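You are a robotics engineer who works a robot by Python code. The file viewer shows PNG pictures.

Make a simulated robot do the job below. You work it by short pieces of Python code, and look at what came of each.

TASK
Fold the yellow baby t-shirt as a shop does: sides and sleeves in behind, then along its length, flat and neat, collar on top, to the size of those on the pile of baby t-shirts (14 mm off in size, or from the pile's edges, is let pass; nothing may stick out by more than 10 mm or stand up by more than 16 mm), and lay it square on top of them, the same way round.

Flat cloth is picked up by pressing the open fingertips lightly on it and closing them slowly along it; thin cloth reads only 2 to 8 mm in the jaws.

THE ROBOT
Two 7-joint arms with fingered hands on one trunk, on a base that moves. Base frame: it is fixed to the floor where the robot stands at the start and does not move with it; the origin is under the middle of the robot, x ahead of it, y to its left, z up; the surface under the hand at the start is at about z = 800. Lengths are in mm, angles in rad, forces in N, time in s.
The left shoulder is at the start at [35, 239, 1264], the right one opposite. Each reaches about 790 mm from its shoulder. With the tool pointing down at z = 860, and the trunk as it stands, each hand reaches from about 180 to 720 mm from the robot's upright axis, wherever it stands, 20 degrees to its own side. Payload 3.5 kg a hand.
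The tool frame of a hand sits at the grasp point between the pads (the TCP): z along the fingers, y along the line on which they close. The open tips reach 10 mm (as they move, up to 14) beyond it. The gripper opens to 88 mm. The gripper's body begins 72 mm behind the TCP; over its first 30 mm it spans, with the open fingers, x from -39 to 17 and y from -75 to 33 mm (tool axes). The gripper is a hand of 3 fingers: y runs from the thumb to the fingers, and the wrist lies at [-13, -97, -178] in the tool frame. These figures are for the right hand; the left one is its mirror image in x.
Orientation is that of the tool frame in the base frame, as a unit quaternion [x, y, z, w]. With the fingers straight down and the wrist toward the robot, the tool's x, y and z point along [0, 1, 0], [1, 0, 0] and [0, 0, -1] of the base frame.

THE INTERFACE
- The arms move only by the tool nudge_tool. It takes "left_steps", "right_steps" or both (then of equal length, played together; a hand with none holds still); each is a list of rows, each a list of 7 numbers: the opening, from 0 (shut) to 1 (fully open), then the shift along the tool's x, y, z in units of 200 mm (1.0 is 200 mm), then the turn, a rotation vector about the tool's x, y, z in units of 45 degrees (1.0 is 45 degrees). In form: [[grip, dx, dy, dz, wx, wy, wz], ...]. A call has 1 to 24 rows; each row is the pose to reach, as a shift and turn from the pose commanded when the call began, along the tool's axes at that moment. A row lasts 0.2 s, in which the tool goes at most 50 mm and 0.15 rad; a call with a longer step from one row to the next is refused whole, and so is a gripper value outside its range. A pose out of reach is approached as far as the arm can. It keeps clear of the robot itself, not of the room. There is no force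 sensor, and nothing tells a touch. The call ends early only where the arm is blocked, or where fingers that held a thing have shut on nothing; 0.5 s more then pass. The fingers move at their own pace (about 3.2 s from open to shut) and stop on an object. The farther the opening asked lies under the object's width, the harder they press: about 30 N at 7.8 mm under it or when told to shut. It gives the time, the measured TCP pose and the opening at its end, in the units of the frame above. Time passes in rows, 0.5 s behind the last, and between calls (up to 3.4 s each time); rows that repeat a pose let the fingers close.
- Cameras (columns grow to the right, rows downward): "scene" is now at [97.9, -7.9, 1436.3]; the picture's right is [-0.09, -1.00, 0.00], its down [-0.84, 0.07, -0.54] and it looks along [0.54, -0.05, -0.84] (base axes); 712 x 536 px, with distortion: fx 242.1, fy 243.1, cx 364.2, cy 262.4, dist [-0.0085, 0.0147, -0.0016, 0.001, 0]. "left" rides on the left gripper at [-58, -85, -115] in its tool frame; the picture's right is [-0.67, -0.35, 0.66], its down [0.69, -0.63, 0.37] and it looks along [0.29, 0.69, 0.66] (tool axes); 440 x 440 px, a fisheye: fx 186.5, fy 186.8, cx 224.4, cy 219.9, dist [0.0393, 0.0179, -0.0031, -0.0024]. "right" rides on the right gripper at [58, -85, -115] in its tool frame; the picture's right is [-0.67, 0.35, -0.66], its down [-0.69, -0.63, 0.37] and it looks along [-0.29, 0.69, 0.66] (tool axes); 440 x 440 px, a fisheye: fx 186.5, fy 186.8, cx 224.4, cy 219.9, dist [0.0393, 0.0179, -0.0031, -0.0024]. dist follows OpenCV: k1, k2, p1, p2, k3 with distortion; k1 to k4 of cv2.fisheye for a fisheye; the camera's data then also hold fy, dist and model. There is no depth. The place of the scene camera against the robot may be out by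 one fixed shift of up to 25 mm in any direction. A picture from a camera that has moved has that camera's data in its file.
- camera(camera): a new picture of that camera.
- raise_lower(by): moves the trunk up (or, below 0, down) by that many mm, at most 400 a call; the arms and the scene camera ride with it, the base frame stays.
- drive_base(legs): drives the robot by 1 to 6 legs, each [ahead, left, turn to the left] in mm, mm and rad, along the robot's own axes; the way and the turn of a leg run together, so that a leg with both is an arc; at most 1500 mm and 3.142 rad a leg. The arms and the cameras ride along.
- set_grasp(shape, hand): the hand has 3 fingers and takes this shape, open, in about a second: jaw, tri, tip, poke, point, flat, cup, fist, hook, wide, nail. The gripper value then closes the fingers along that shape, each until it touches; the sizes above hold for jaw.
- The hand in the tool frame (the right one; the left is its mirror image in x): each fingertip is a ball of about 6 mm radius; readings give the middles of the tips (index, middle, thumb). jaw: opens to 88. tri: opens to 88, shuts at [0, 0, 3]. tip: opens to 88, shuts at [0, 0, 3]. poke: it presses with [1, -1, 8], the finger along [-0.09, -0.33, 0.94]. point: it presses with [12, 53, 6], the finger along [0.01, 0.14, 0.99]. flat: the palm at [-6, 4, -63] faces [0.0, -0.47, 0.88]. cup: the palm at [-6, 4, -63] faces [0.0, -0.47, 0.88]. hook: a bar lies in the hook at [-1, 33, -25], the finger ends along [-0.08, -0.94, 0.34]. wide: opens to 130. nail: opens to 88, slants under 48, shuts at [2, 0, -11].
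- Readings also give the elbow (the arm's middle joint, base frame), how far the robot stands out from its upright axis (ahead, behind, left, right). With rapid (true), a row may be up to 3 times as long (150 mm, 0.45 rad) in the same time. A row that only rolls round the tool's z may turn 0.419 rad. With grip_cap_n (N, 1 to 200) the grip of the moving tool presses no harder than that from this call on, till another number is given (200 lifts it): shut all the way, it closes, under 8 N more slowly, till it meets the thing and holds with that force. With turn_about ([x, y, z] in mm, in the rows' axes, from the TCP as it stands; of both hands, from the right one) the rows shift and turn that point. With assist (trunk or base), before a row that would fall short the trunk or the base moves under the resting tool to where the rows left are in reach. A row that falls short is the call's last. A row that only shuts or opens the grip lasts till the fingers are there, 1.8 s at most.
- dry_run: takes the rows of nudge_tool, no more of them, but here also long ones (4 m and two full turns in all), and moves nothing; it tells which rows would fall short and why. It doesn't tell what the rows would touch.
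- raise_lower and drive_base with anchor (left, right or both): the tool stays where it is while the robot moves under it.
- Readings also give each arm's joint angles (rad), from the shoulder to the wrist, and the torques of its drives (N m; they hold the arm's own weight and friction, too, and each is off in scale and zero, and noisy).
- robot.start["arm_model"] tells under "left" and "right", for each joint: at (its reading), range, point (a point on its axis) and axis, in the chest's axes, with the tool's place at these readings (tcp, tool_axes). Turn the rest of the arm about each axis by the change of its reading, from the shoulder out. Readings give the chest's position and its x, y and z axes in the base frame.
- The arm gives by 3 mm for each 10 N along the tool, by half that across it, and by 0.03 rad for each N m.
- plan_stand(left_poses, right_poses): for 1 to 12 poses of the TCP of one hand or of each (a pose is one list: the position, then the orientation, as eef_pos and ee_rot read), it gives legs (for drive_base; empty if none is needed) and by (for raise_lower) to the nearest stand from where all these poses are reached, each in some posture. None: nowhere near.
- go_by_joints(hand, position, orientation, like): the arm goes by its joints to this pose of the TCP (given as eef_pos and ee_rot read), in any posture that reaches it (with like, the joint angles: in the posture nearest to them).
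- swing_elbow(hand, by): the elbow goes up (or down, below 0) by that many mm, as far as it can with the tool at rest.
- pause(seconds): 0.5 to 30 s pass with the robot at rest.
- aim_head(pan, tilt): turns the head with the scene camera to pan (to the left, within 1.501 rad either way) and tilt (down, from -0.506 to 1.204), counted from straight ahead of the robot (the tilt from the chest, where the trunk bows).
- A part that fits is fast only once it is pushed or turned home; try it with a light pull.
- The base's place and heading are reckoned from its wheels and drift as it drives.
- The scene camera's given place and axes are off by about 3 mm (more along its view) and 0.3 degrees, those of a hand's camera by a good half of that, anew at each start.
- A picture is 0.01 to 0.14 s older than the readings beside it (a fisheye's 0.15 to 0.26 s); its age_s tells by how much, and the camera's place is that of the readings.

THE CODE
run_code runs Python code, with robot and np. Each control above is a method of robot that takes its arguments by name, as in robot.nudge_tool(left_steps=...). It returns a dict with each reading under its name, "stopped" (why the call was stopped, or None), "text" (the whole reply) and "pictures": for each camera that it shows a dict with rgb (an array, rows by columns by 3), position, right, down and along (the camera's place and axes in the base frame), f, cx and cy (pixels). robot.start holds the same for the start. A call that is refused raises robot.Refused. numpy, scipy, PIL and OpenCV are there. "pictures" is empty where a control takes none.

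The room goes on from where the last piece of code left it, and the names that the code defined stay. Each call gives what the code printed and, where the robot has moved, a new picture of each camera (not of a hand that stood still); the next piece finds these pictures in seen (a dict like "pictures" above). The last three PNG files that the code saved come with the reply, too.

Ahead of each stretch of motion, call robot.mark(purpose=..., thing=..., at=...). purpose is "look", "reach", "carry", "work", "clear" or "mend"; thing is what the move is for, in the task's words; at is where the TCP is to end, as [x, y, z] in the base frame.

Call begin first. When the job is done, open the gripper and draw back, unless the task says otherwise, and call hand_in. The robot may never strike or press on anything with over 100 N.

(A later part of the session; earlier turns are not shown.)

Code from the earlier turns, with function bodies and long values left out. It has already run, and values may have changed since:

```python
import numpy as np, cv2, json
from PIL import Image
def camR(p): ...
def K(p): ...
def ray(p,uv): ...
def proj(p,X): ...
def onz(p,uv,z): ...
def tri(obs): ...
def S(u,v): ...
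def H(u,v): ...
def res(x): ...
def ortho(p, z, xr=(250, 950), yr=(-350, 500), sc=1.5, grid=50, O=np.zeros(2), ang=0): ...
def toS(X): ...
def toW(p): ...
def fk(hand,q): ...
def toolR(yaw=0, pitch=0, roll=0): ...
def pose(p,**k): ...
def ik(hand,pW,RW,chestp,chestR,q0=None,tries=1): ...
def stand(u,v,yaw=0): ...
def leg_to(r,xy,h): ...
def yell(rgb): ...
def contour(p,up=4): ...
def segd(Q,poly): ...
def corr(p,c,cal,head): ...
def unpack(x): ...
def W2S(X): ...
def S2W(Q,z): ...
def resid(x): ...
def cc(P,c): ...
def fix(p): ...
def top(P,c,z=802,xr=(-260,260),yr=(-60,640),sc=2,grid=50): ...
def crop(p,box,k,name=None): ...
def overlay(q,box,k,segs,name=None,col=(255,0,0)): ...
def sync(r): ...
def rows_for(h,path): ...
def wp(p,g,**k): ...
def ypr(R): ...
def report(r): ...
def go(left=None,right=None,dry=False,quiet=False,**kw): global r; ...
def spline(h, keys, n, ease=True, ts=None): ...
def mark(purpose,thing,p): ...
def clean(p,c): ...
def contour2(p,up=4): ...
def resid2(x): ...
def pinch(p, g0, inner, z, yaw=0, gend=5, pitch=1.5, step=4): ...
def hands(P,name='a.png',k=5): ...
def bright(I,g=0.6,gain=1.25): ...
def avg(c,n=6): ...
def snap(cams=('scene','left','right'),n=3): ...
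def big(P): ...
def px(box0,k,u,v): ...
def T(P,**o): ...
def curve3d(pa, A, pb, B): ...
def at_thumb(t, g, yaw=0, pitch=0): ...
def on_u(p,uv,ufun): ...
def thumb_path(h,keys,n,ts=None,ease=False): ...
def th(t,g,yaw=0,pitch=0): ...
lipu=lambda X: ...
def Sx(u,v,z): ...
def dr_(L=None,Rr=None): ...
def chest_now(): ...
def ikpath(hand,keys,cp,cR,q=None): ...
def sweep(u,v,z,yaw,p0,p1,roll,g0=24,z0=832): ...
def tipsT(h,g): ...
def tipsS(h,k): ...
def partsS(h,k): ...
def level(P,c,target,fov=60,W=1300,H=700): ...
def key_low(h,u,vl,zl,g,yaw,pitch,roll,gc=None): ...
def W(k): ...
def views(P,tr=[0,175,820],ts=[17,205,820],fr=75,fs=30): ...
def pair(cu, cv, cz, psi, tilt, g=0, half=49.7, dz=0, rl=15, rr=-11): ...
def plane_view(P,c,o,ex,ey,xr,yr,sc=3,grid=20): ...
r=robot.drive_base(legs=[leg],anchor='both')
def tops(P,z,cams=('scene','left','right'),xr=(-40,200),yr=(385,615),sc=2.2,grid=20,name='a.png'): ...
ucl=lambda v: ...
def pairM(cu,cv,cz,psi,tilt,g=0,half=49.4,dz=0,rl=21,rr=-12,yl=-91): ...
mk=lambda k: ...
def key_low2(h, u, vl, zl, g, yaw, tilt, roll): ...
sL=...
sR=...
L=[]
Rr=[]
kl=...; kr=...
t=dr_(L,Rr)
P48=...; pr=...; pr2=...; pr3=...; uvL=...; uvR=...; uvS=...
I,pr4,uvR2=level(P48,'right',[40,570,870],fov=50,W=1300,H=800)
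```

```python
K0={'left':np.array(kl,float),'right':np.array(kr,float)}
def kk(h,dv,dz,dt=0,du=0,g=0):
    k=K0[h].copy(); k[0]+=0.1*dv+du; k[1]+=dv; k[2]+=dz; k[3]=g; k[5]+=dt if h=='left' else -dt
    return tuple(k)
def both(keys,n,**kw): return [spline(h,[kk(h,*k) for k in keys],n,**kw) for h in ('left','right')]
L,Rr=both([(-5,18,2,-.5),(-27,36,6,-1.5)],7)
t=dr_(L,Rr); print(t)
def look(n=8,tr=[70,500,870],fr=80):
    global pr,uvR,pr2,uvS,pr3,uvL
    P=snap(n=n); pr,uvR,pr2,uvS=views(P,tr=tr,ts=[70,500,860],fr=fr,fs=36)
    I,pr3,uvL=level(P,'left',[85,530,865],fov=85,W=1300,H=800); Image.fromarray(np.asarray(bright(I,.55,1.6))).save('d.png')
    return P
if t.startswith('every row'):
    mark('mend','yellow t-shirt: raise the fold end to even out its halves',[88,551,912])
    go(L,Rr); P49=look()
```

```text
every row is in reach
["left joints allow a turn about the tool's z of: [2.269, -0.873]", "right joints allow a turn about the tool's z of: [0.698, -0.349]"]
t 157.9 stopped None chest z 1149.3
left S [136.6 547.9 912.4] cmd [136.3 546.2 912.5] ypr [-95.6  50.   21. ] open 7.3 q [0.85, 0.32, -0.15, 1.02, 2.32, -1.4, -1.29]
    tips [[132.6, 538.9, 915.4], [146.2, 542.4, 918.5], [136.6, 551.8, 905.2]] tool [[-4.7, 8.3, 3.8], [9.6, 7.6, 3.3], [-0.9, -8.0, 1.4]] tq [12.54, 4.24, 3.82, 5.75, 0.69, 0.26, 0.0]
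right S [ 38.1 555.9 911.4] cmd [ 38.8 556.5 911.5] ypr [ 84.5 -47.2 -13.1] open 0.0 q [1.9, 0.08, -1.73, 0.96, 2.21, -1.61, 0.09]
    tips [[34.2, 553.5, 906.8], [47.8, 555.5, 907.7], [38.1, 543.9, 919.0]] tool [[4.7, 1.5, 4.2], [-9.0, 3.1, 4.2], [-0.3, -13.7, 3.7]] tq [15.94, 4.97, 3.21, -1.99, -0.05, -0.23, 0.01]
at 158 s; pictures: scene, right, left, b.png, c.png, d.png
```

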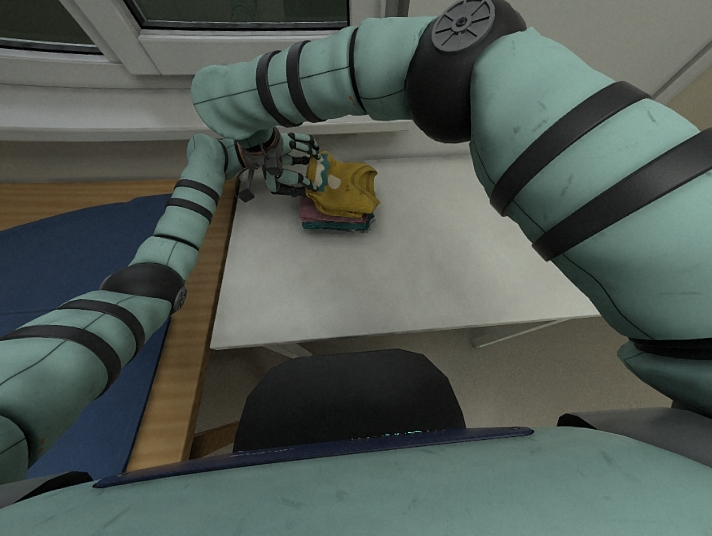

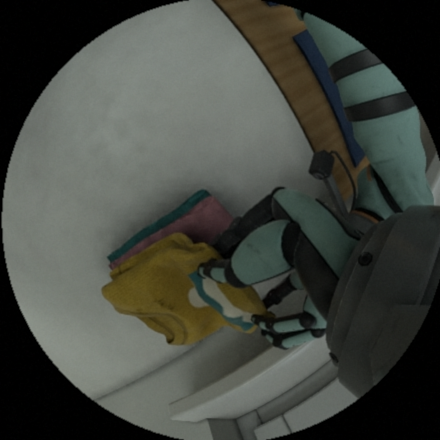

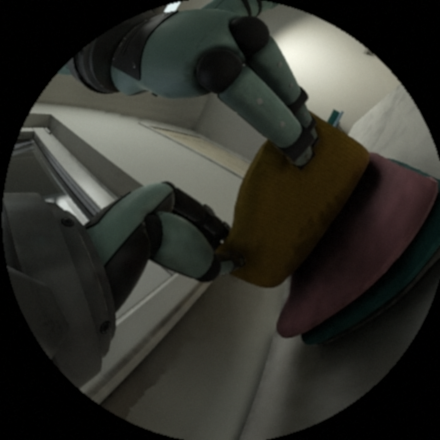

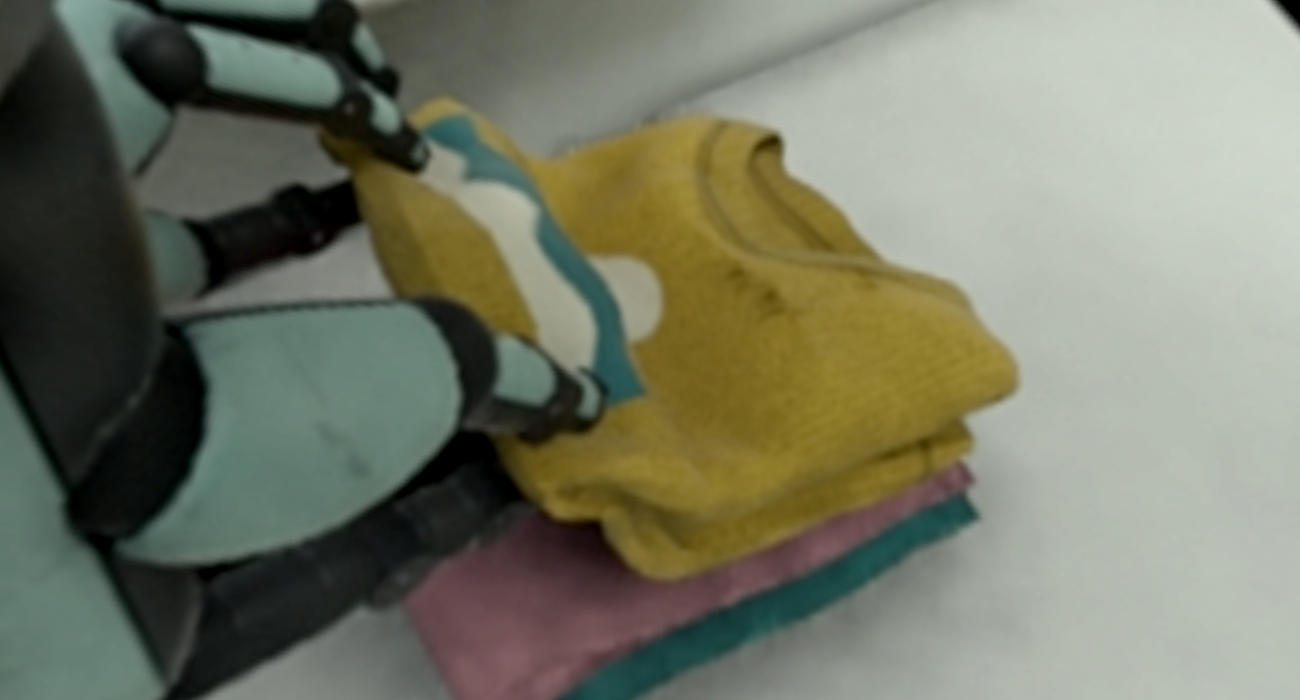

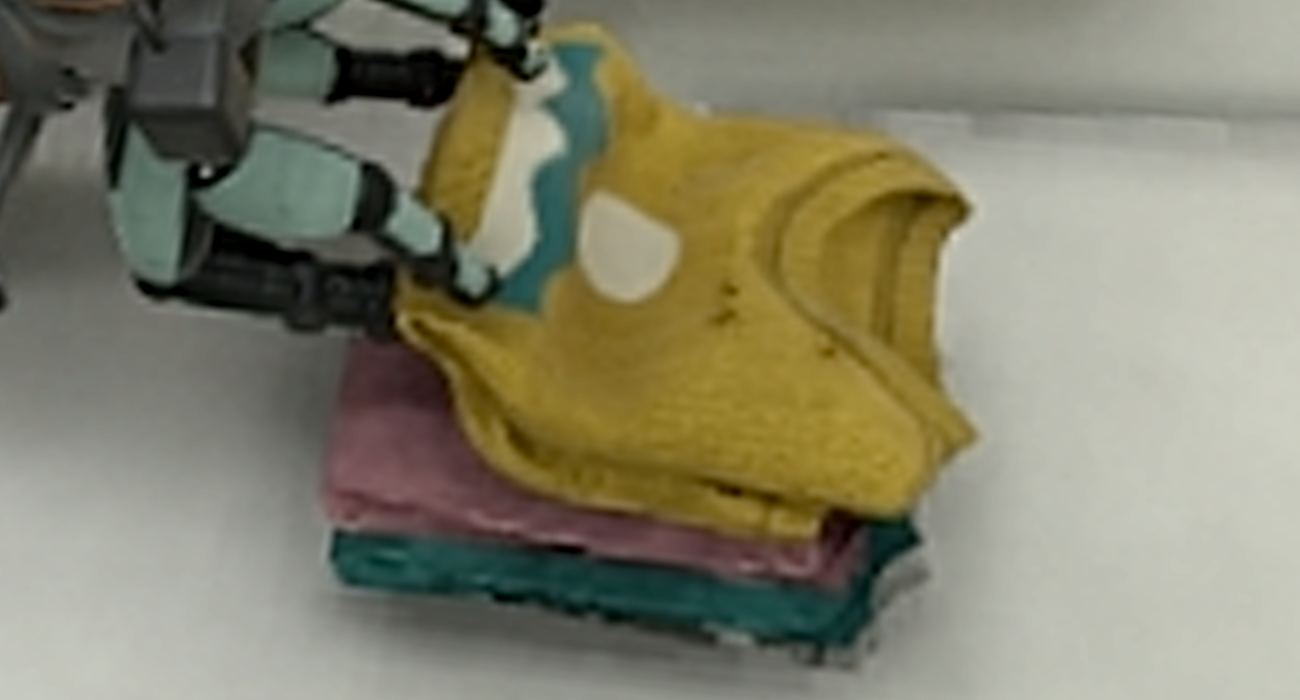

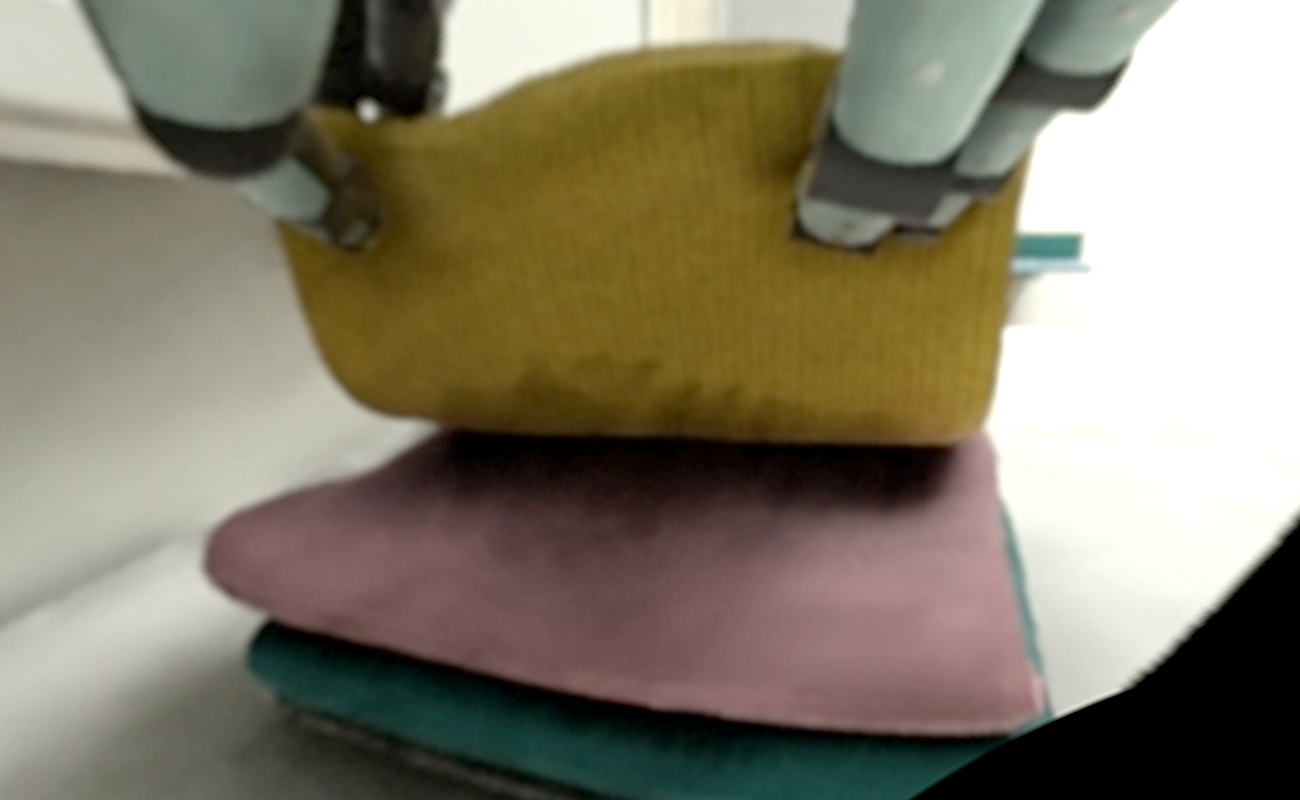

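```python
L,Rr=both([(-64,76,10,-2),(-104,104,13,-2)],9)
t=dr_(L,Rr); print(t)
if t.startswith('every row'):
    mark('mend','yellow t-shirt: raise the fold end to even out its halves',[80,474,980])
    go(L,Rr); P50=look(tr=[60,460,890],fr=70)
```

```text
every row is in reach
["left joints allow a turn about the tool's z of: [2.443, -0.698]", "right joints allow a turn about the tool's z of: [0.873, -0.698]"]
t 160.2 stopped None chest z 1148.8
left S [127.9 471.1 980.5] cmd [128.1 469.2 980.5] ypr [-95.8  56.8  21.1] open 7.3 q [0.88, 0.22, -0.18, 1.17, 2.22, -1.21, -1.19]
    tips [[124.0, 462.5, 984.6], [137.8, 466.9, 989.1], [128.4, 474.4, 973.9]] tool [[-4.7, 8.3, 3.8], [10.3, 8.9, 1.8], [-0.1, -7.4, 0.8]] tq [12.66, 3.09, 3.59, 5.64, 0.61, 0.29, 0.01]
right S [ 30.  478.7 979.6] cmd [ 30.6 479.5 979.5] ypr [ 84.  -54.2 -13.3] open 0.0 q [2.05, 0.34, -1.78, 1.29, 2.34, -1.74, 0.18]
    tips [[25.1, 476.1, 975.4], [39.7, 477.8, 975.9], [30.6, 466.7, 988.5]] tool [[5.7, 1.6, 3.8], [-9.0, 3.1, 4.2], [-0.7, -14.2, 4.7]] tq [14.89, 5.21, 3.67, -2.49, -0.14, -0.22, -0.04]
at 160 s; pictures: scene, right, left, b.png, c.png, d.png
```

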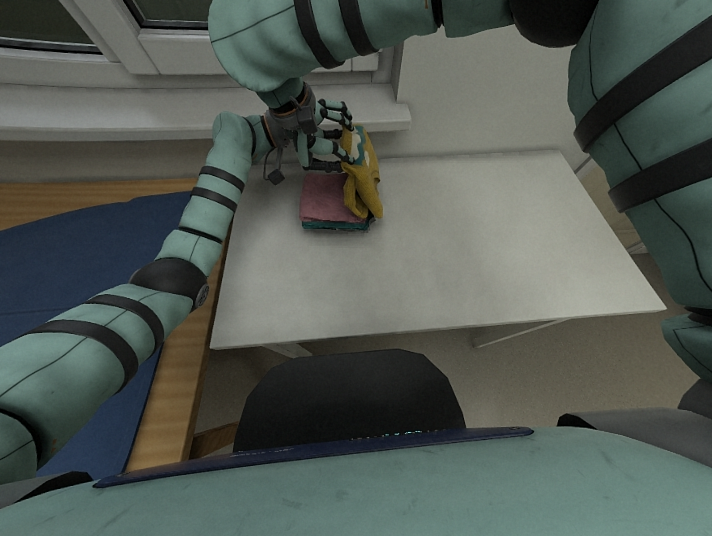

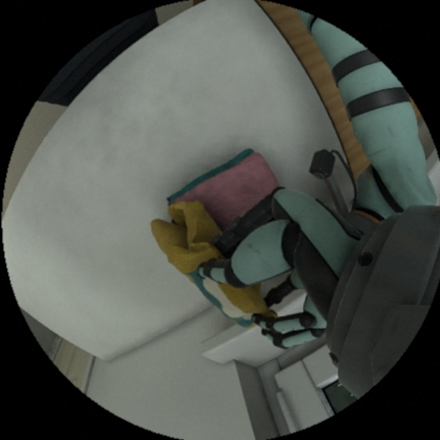

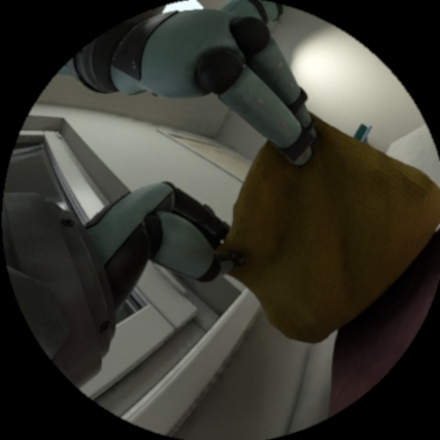

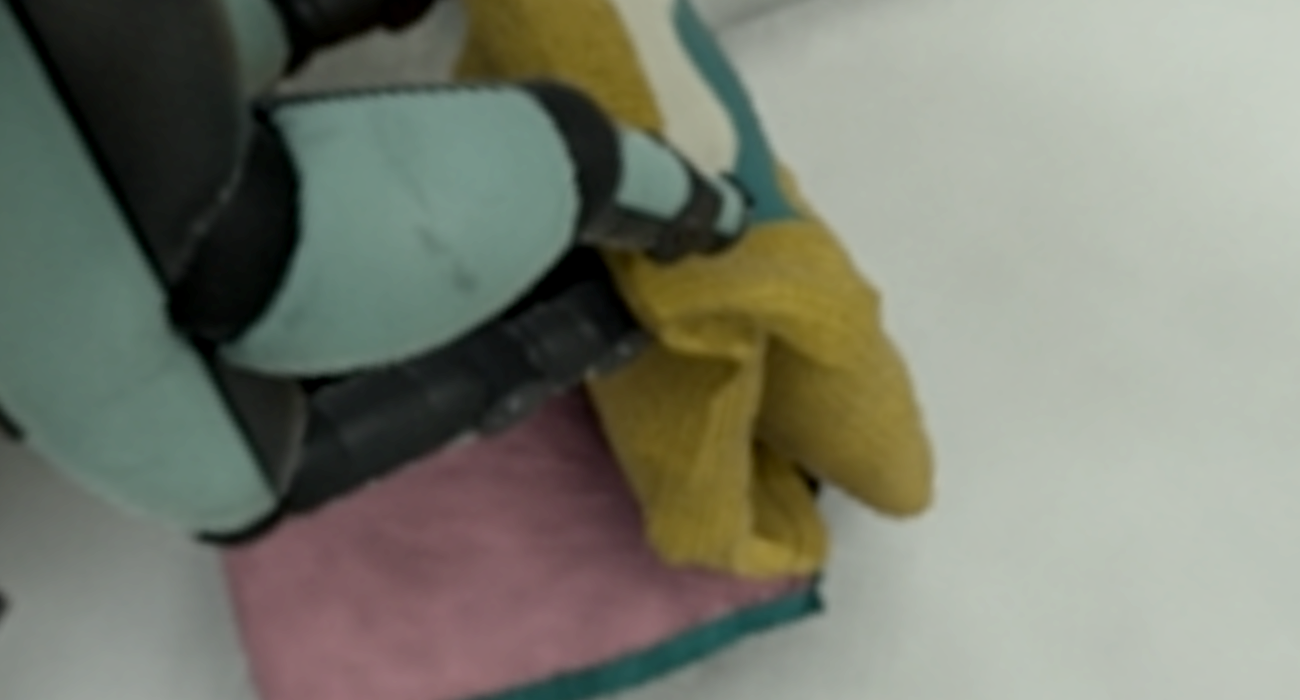

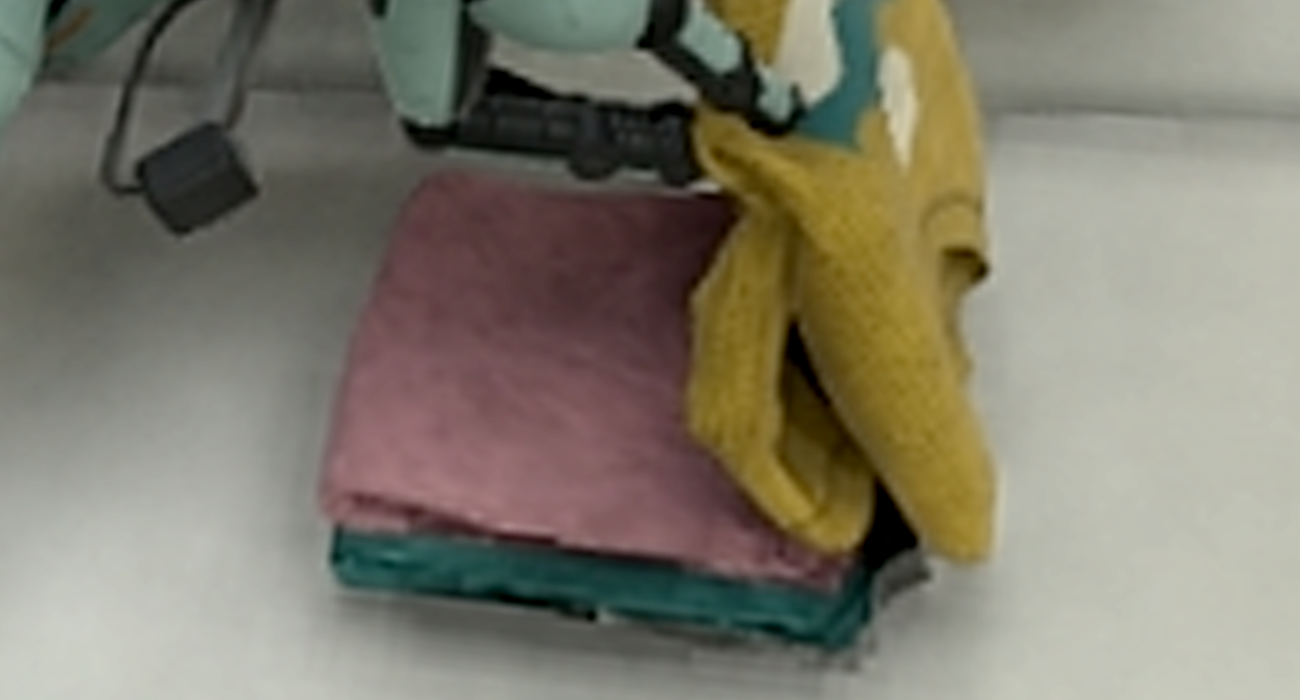

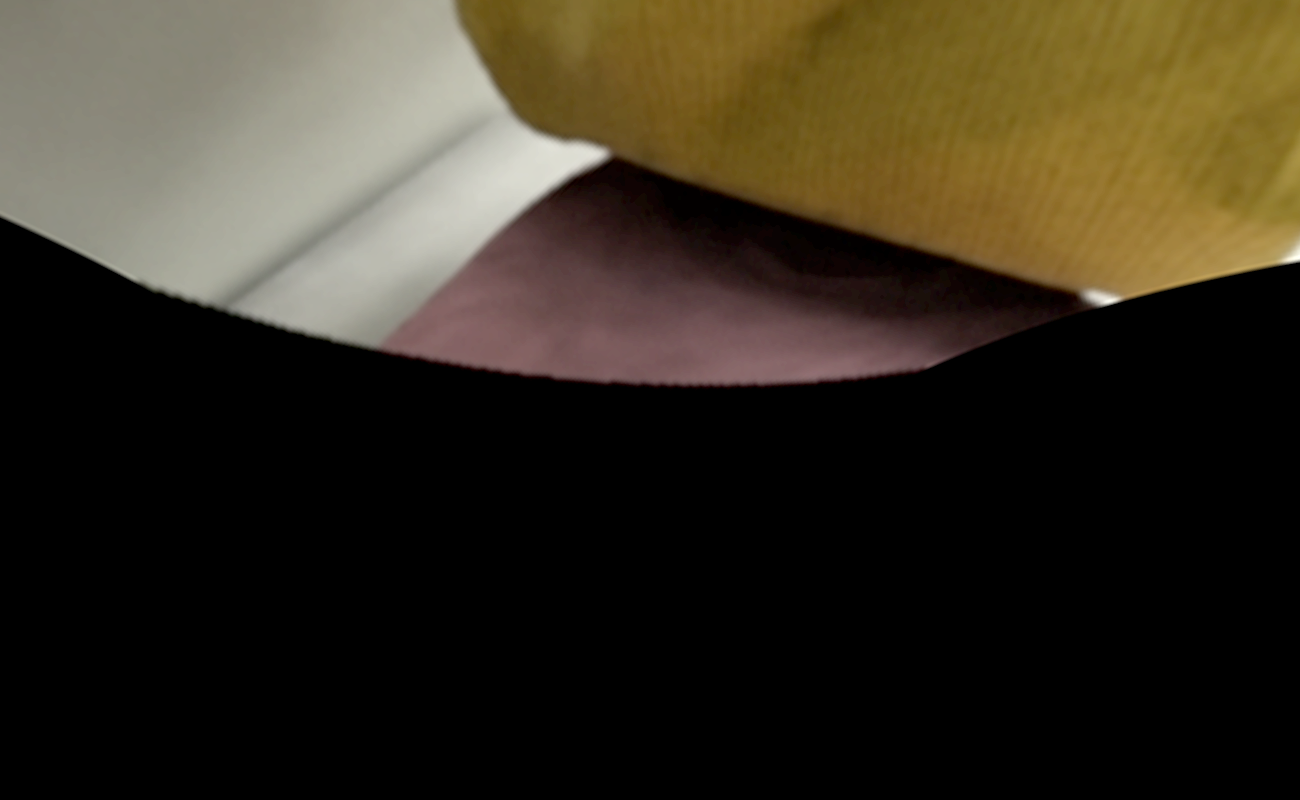

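```python
for nme,a,b in (('near shoulder',(516,905),(560,965)),('hem near end',(575,805),(552,835)),('hem near inner',(545,828),(520,870)),('hem bow',(560,665),(435,693)),('hem ridge',(565,745),(480,770)),('near fold corner',(325,650),(150,698)),('teal print near',(220,803),(150,857))):
    print(nme,T(P50,right=uvR[a],scene=uvS[b]))
I,pr3,uvL=level(P50,'left',[80,465,915],fov=90,W=1200,H=900); Image.fromarray(np.asarray(bright(I,.6,1.6))).save('a.png')
```

```text
near shoulder (array([ -4.8, 413.4, 861.9]), [array([-0.4,  0.9]), array([-0.5,  0.4])])
hem near end (array([ -6.9, 448.3, 866.4]), [array([-0.4,  0.8]), array([-0.5,  0.3])])
hem near inner (array([ -4.4, 440.8, 876.7]), [array([-0.8,  1.6]), array([-0.9,  0.6])])
hem bow (array([  4.2, 485.7, 900.1]), [array([ 0.1, -0.1]), array([ 0.1, -0. ])])
hem ridge (array([ -2.6, 466.6, 890.6]), [array([-0.5,  0.9]), array([-0.5,  0.3])])
near fold corner (array([ 11. , 486.1, 992. ]), [array([ 0.1, -0.4]), array([ 0.1, -0.1])])
teal print near (array([ 23.5, 449.7, 981.7]), [array([-0. ,  0.4]), array([-0.1,  0.2])])
at 160 s; pictures: a.png
```

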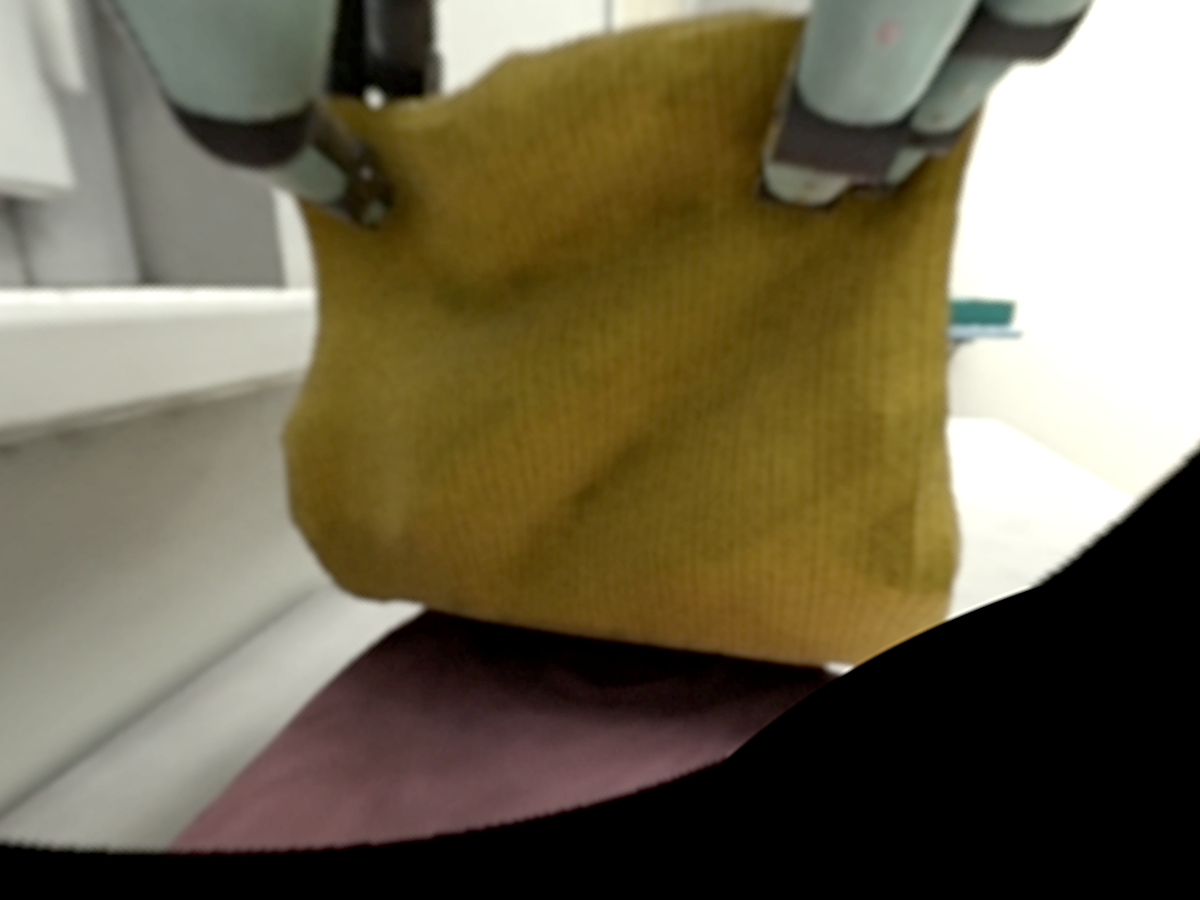

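```python
L,Rr=both([(-72,94,13,-1.5),(-42,75,12,-1)],7)
t=dr_(L,Rr); print(t)
if t.startswith('every row'):
    mark('mend','yellow t-shirt: straighten both halves over the pile',[87,536,951])
    go(L,Rr); P51=look(tr=[60,480,890],fr=70)
    I,pr3,uvL=level(P51,'left',[80,500,895],fov=90,W=1300,H=800); Image.fromarray(np.asarray(bright(I,.55,1.6))).save('d.png')
```

```text
every row is in reach
["left joints allow a turn about the tool's z of: [2.269, -0.873]", "right joints allow a turn about the tool's z of: [0.524, -0.349]"]
t 162.1 stopped None chest z 1148.8
left S [135.1 532.3 951.4] cmd [135.3 531.2 951.5] ypr [-95.8  56.2  21. ] open 7.3 q [0.85, 0.29, -0.11, 1.08, 2.34, -1.37, -1.23]
    tips [[131.2, 523.7, 955.4], [145.0, 528.0, 959.9], [135.6, 535.8, 944.8]] tool [[-4.7, 8.3, 3.8], [10.3, 8.9, 1.8], [-0.1, -7.4, 0.8]] tq [13.42, 4.08, 3.31, 6.04, 0.6, 0.36, 0.05]
right S [ 37.8 540.8 950. ] cmd [ 37.8 541.5 950.5] ypr [ 83.8 -53.1 -13.5] open 0.0 q [1.98, 0.09, -1.75, 0.96, 2.33, -1.76, 0.12]
    tips [[32.9, 538.3, 945.7], [47.5, 540.0, 946.3], [37.9, 529.8, 957.7]] tool [[5.7, 1.6, 3.8], [-9.0, 3.1, 4.2], [-0.3, -12.7, 4.3]] tq [15.17, 6.49, 2.88, -2.11, -0.22, -0.1, -0.03]
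at 163 s; pictures: scene, right, left, b.png, c.png, d.png
```

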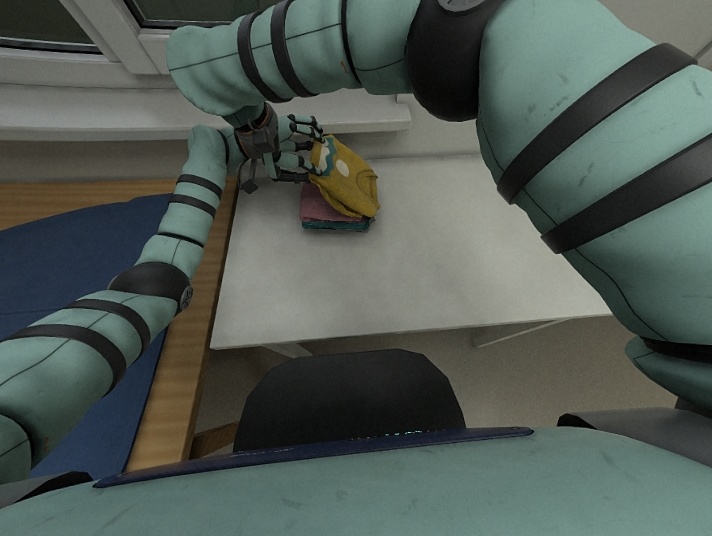

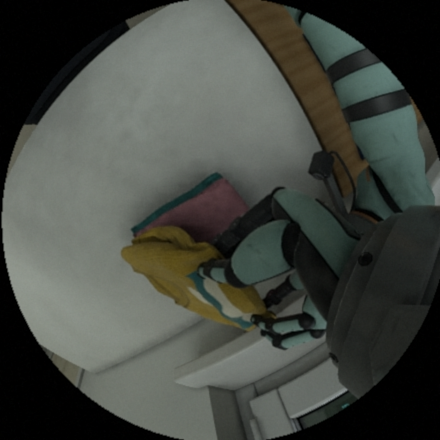

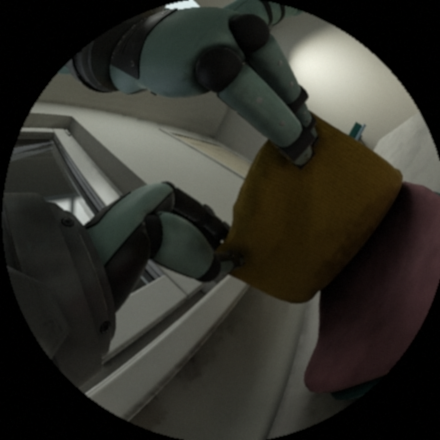

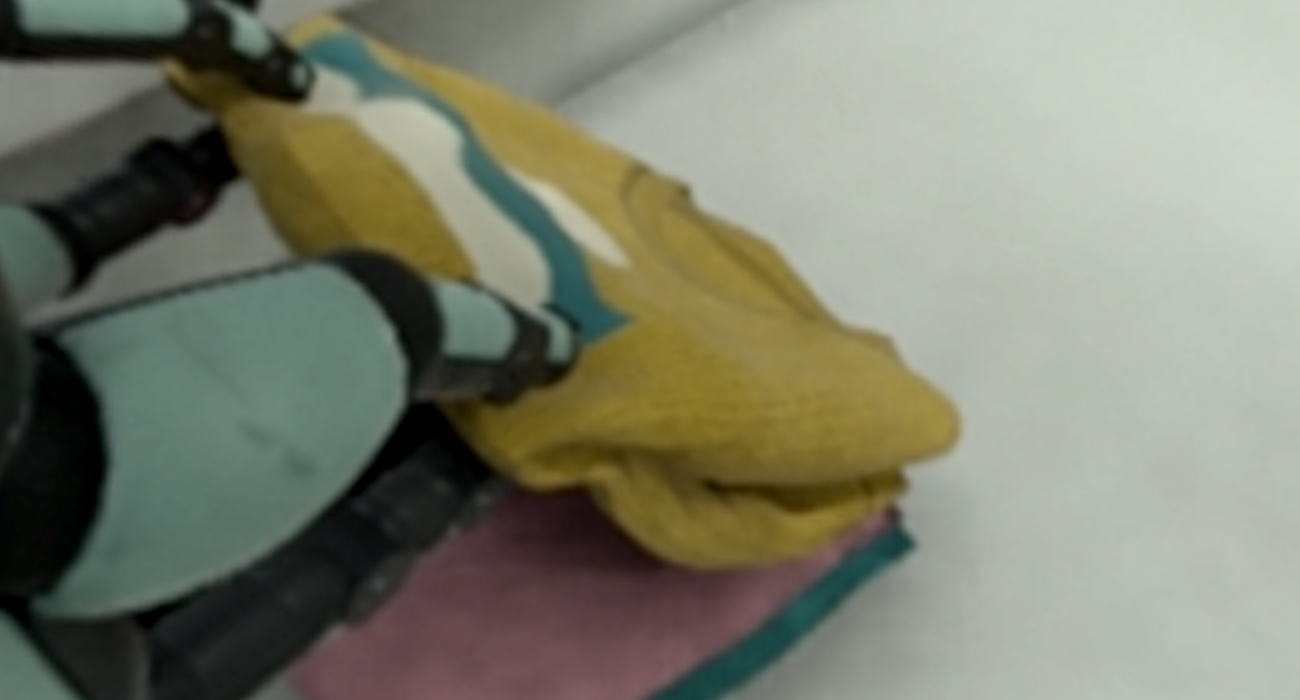

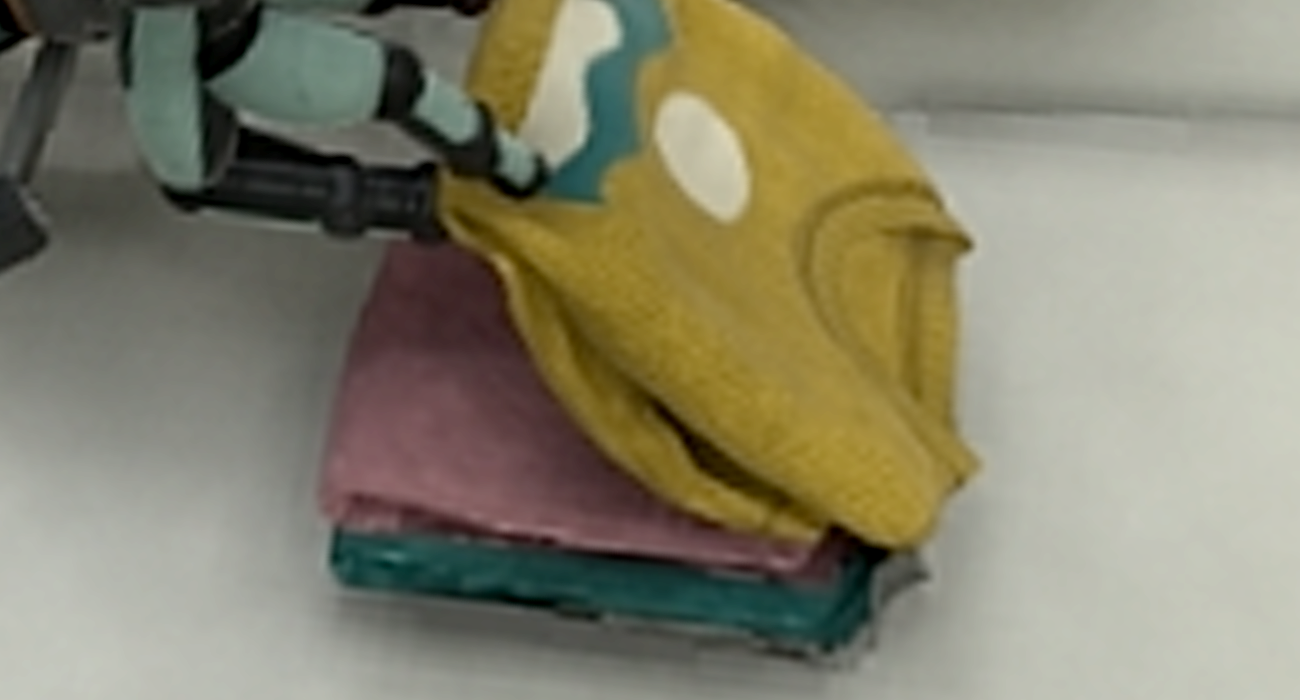

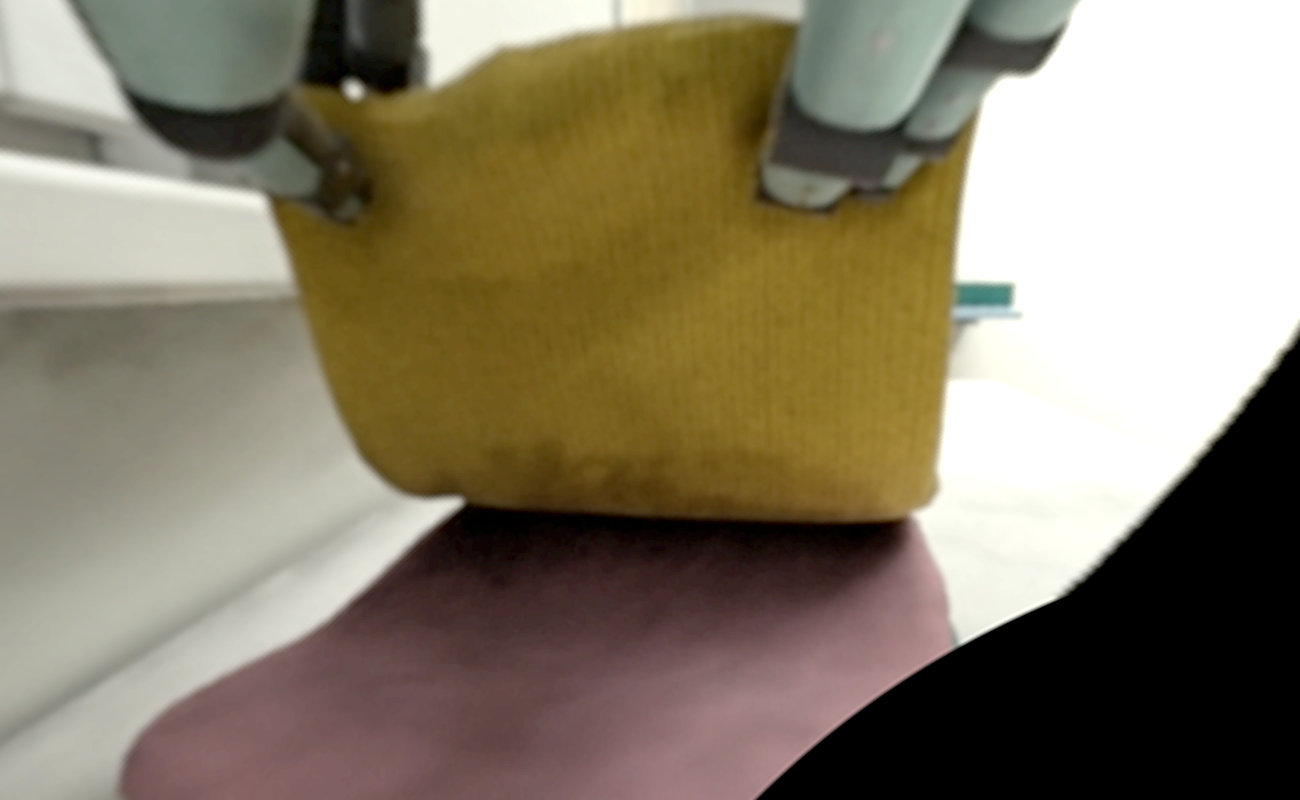

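```python
X={}
for nme,a,b in (('far tip',(190,690),(243,974)),('near tip',(338,890),(465,982)),('near shoulder',(430,960),(547,900)),('hem near',(485,908),(537,828)),('hem seam',(505,865),(527,768)),('hem mid',(568,720),(440,605)),('hem kink',(480,595),(275,505)),('near fold corner',(465,500),(215,445)),('teal print near',(320,634),(202,607)),('far fold corner',(65,165),(0,500))):
    X[nme]=T(P51,right=uvR[a],scene=uvS[b]); print(nme,X[nme])
pl=lambda ns:sum(np.linalg.norm(X[a][0]-X[b][0]) for a,b in zip(ns,ns[1:]))
print('hem half',pl(['hem near','hem seam','hem mid','hem kink','near fold corner']),'top half',pl(['near shoulder','near fold corner']))
```

```text
far tip (array([122.8, 401.7, 855. ]), [array([0.2, 0.8]), array([-0.2,  0.6])])
near tip (array([ 32.7, 405.2, 856.4]), [array([0. , 0.6]), array([-0.2,  0.4])])
near shoulder (array([ -5.7, 429.7, 870.6]), [array([ 0. , -0.9]), array([ 0.3, -0.5])])
hem near (array([ -4.4, 450. , 869.1]), [array([-0.1,  0.9]), array([-0.3,  0.4])])
hem seam (array([ -2. , 465. , 871.1]), [array([ 0. , -0.3]), array([ 0.1, -0.2])])
hem mid (array([  6.5, 509.7, 892.6]), [array([-0.2,  1.2]), array([-0.4,  0.5])])
hem kink (array([ 16.9, 533.3, 943.3]), [array([-0. ,  0.2]), array([-0. ,  0.1])])
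near fold corner (array([ 21. , 547.4, 959.2]), [array([-0.,  0.]), array([-0.,  0.])])
teal print near (array([ 33.1, 509.5, 952.4]), [array([0.2, 1.4]), array([-0.2,  0.6])])
far fold corner (array([ 98.9, 544.1, 977.1]), [array([-9.5, -6.9]), array([-2.6, -5.7])])
hem half 144.1798647564591 top half 149.6551004798288
at 163 s; pictures: none, as the robot has not moved
```

```python
L,Rr=both([(-20,57,7,-1)],4)
t=dr_(L,Rr); print(t)
if t.startswith('every row'):
    mark('mend','yellow t-shirt: straighten both halves over the pile',[89,558,933])
    go(L,Rr); P52=look(tr=[60,500,885],fr=75)
    I,pr3,uvL=level(P52,'left',[80,520,885],fov=90,W=1300,H=800); Image.fromarray(np.asarray(bright(I,.55,1.6))).save('d.png')
```

```text
every row is in reach
["left joints allow a turn about the tool's z of: [2.269, -0.873]", "right joints allow a turn about the tool's z of: [0.524, -0.175]"]
t 167.3 stopped None chest z 1148.8
left S [137.1 554.6 933.5] cmd [137.5 553.2 933.5] ypr [-95.6  51.   20.7] open 7.3 q [0.85, 0.34, -0.13, 1.07, 2.32, -1.41, -1.22]
    tips [[133.1, 545.7, 936.7], [146.9, 549.5, 941.6], [137.6, 558.6, 927.3]] tool [[-4.7, 8.3, 3.8], [10.3, 8.9, 1.8], [-0.1, -7.4, 0.8]] tq [13.47, 5.11, 3.83, 5.51, 0.75, 0.26, -0.06]
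right S [ 40.  563.2 932.1] cmd [ 40.  563.5 932.5] ypr [ 84.7 -48.1 -12.9] open 0.0 q [1.94, 0.06, -1.72, 0.91, 2.27, -1.67, 0.08]
    tips [[35.1, 561.0, 927.6], [49.8, 562.8, 928.4], [40.2, 551.5, 938.8]] tool [[5.7, 1.6, 3.8], [-9.0, 3.1, 4.2], [-0.3, -12.7, 4.3]] tq [14.57, 5.14, 3.29, -2.37, -0.13, -0.16, -0.09]
at 167 s; pictures: scene, right, left, b.png, c.png, d.png
```

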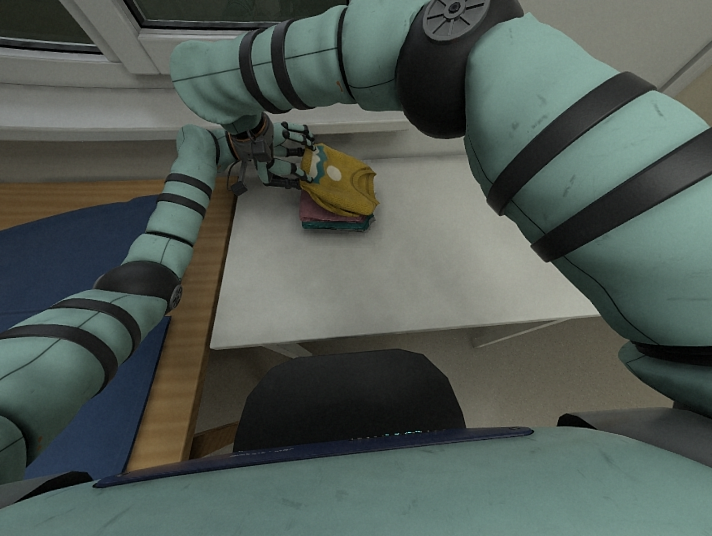

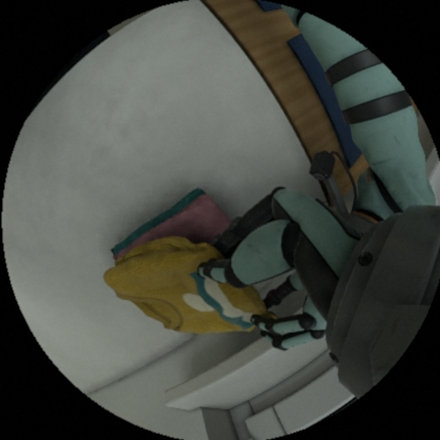

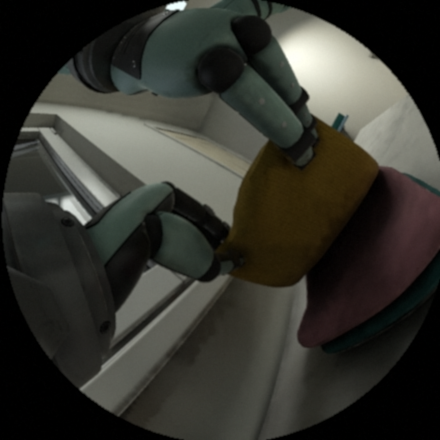

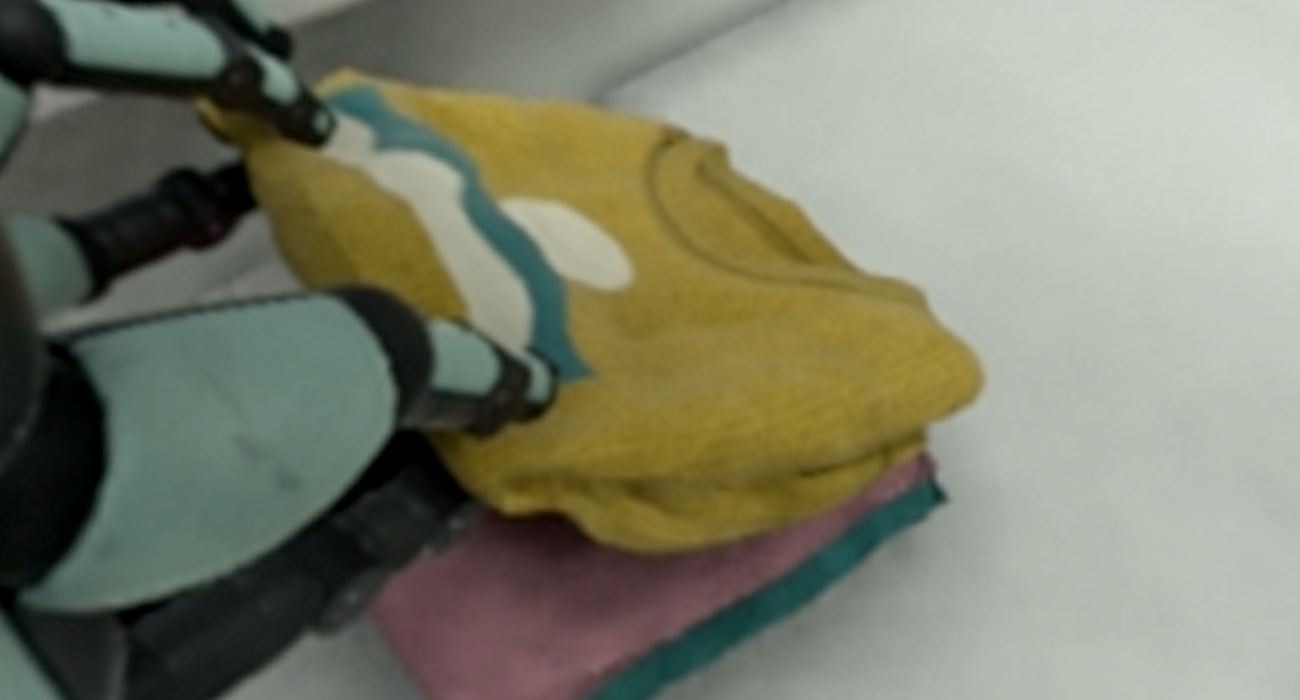

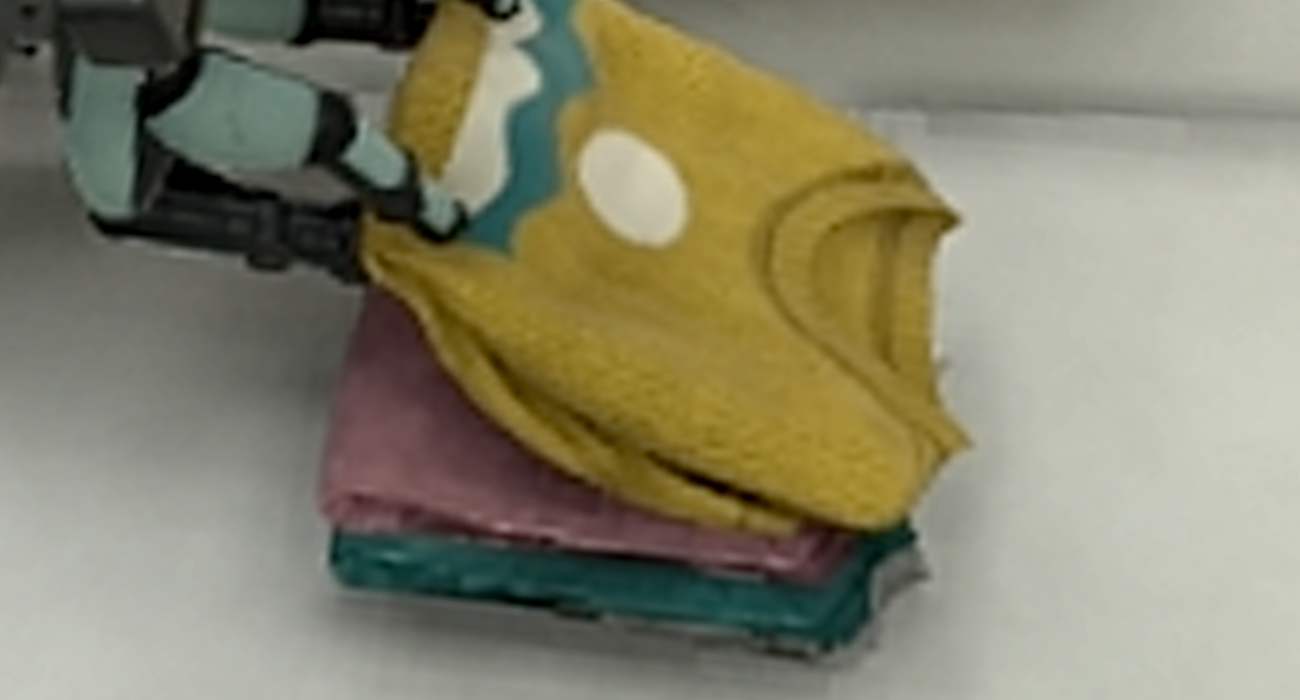

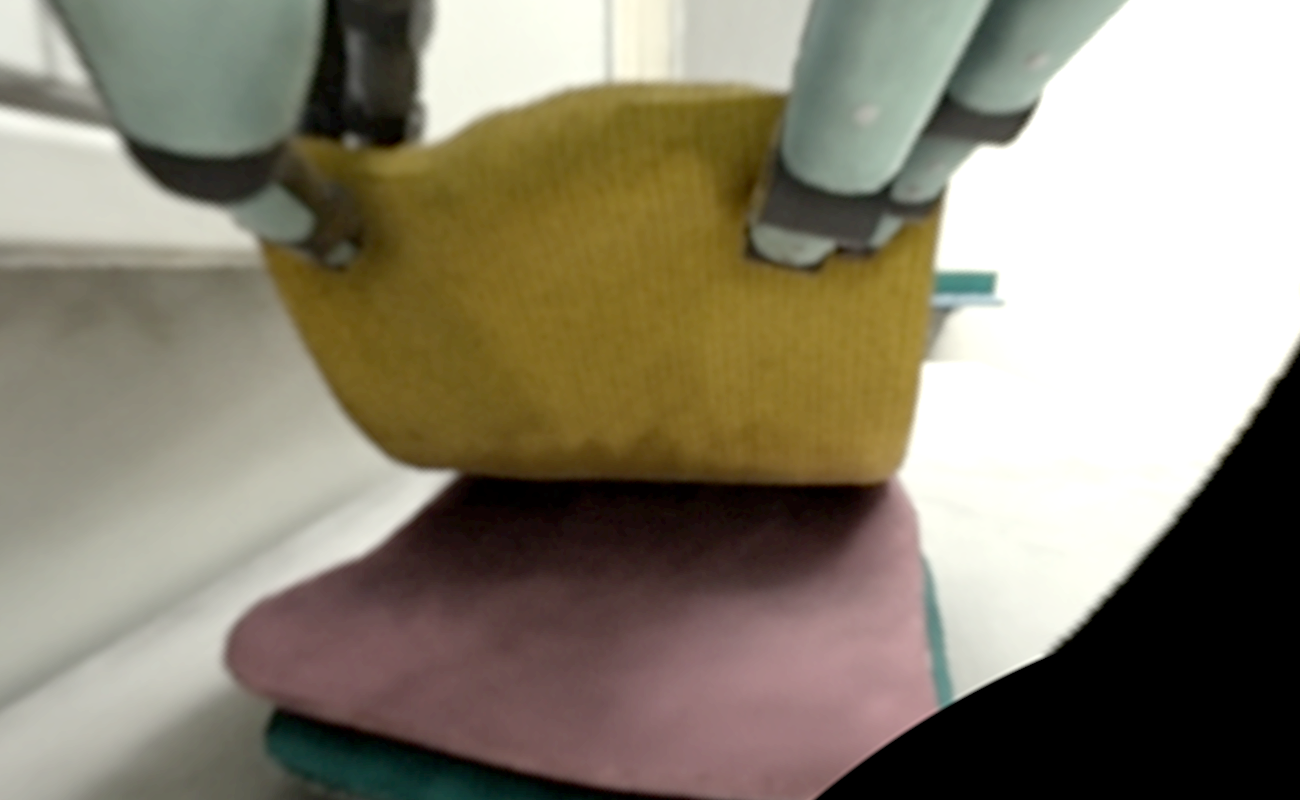

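```python
L,Rr=both([(-9,31,4,-1),(-3,1,2,-1)],7)
t=dr_(L,Rr); print(t)
if t.startswith('every row'):
    mark('carry','folded yellow t-shirt, laid square on the pile',[90,575,877])
    go(L,Rr); P53=look(tr=[70,510,860],fr=85)
```

```text
every row is in reach
["left joints allow a turn about the tool's z of: [0.698, -0.873]", "right joints allow a turn about the tool's z of: [0.524, -0.175]"]
t 169.2 stopped None chest z 1149.2
left S [139.3 571.7 877.8] cmd [139.2 570.2 877.5] ypr [-95.9  46.3  21.1] open 6.9 q [0.86, 0.33, -0.12, 0.91, 2.31, -1.48, -1.35]
    tips [[135.3, 562.6, 880.2], [149.7, 566.2, 884.6], [139.8, 577.1, 871.3]] tool [[-4.7, 8.3, 3.8], [10.7, 8.0, 2.5], [-0.3, -8.4, 0.5]] tq [13.03, 5.09, 3.29, 5.66, 0.55, 0.34, 0.0]
right S [ 41.3 580.7 876.1] cmd [ 41.7 580.5 876.5] ypr [ 84.5 -43.2 -13. ] open 0.0 q [1.84, -0.01, -1.75, 0.83, 2.16, -1.5, 0.01]
    tips [[36.8, 579.4, 871.0], [51.0, 580.6, 872.5], [41.4, 568.5, 881.8]] tool [[5.3, 2.3, 3.8], [-9.0, 3.1, 4.2], [-0.3, -12.7, 4.3]] tq [15.08, 4.81, 2.81, -1.68, -0.18, -0.06, 0.02]
at 169 s; pictures: scene, right, left, b.png, c.png, d.png
```

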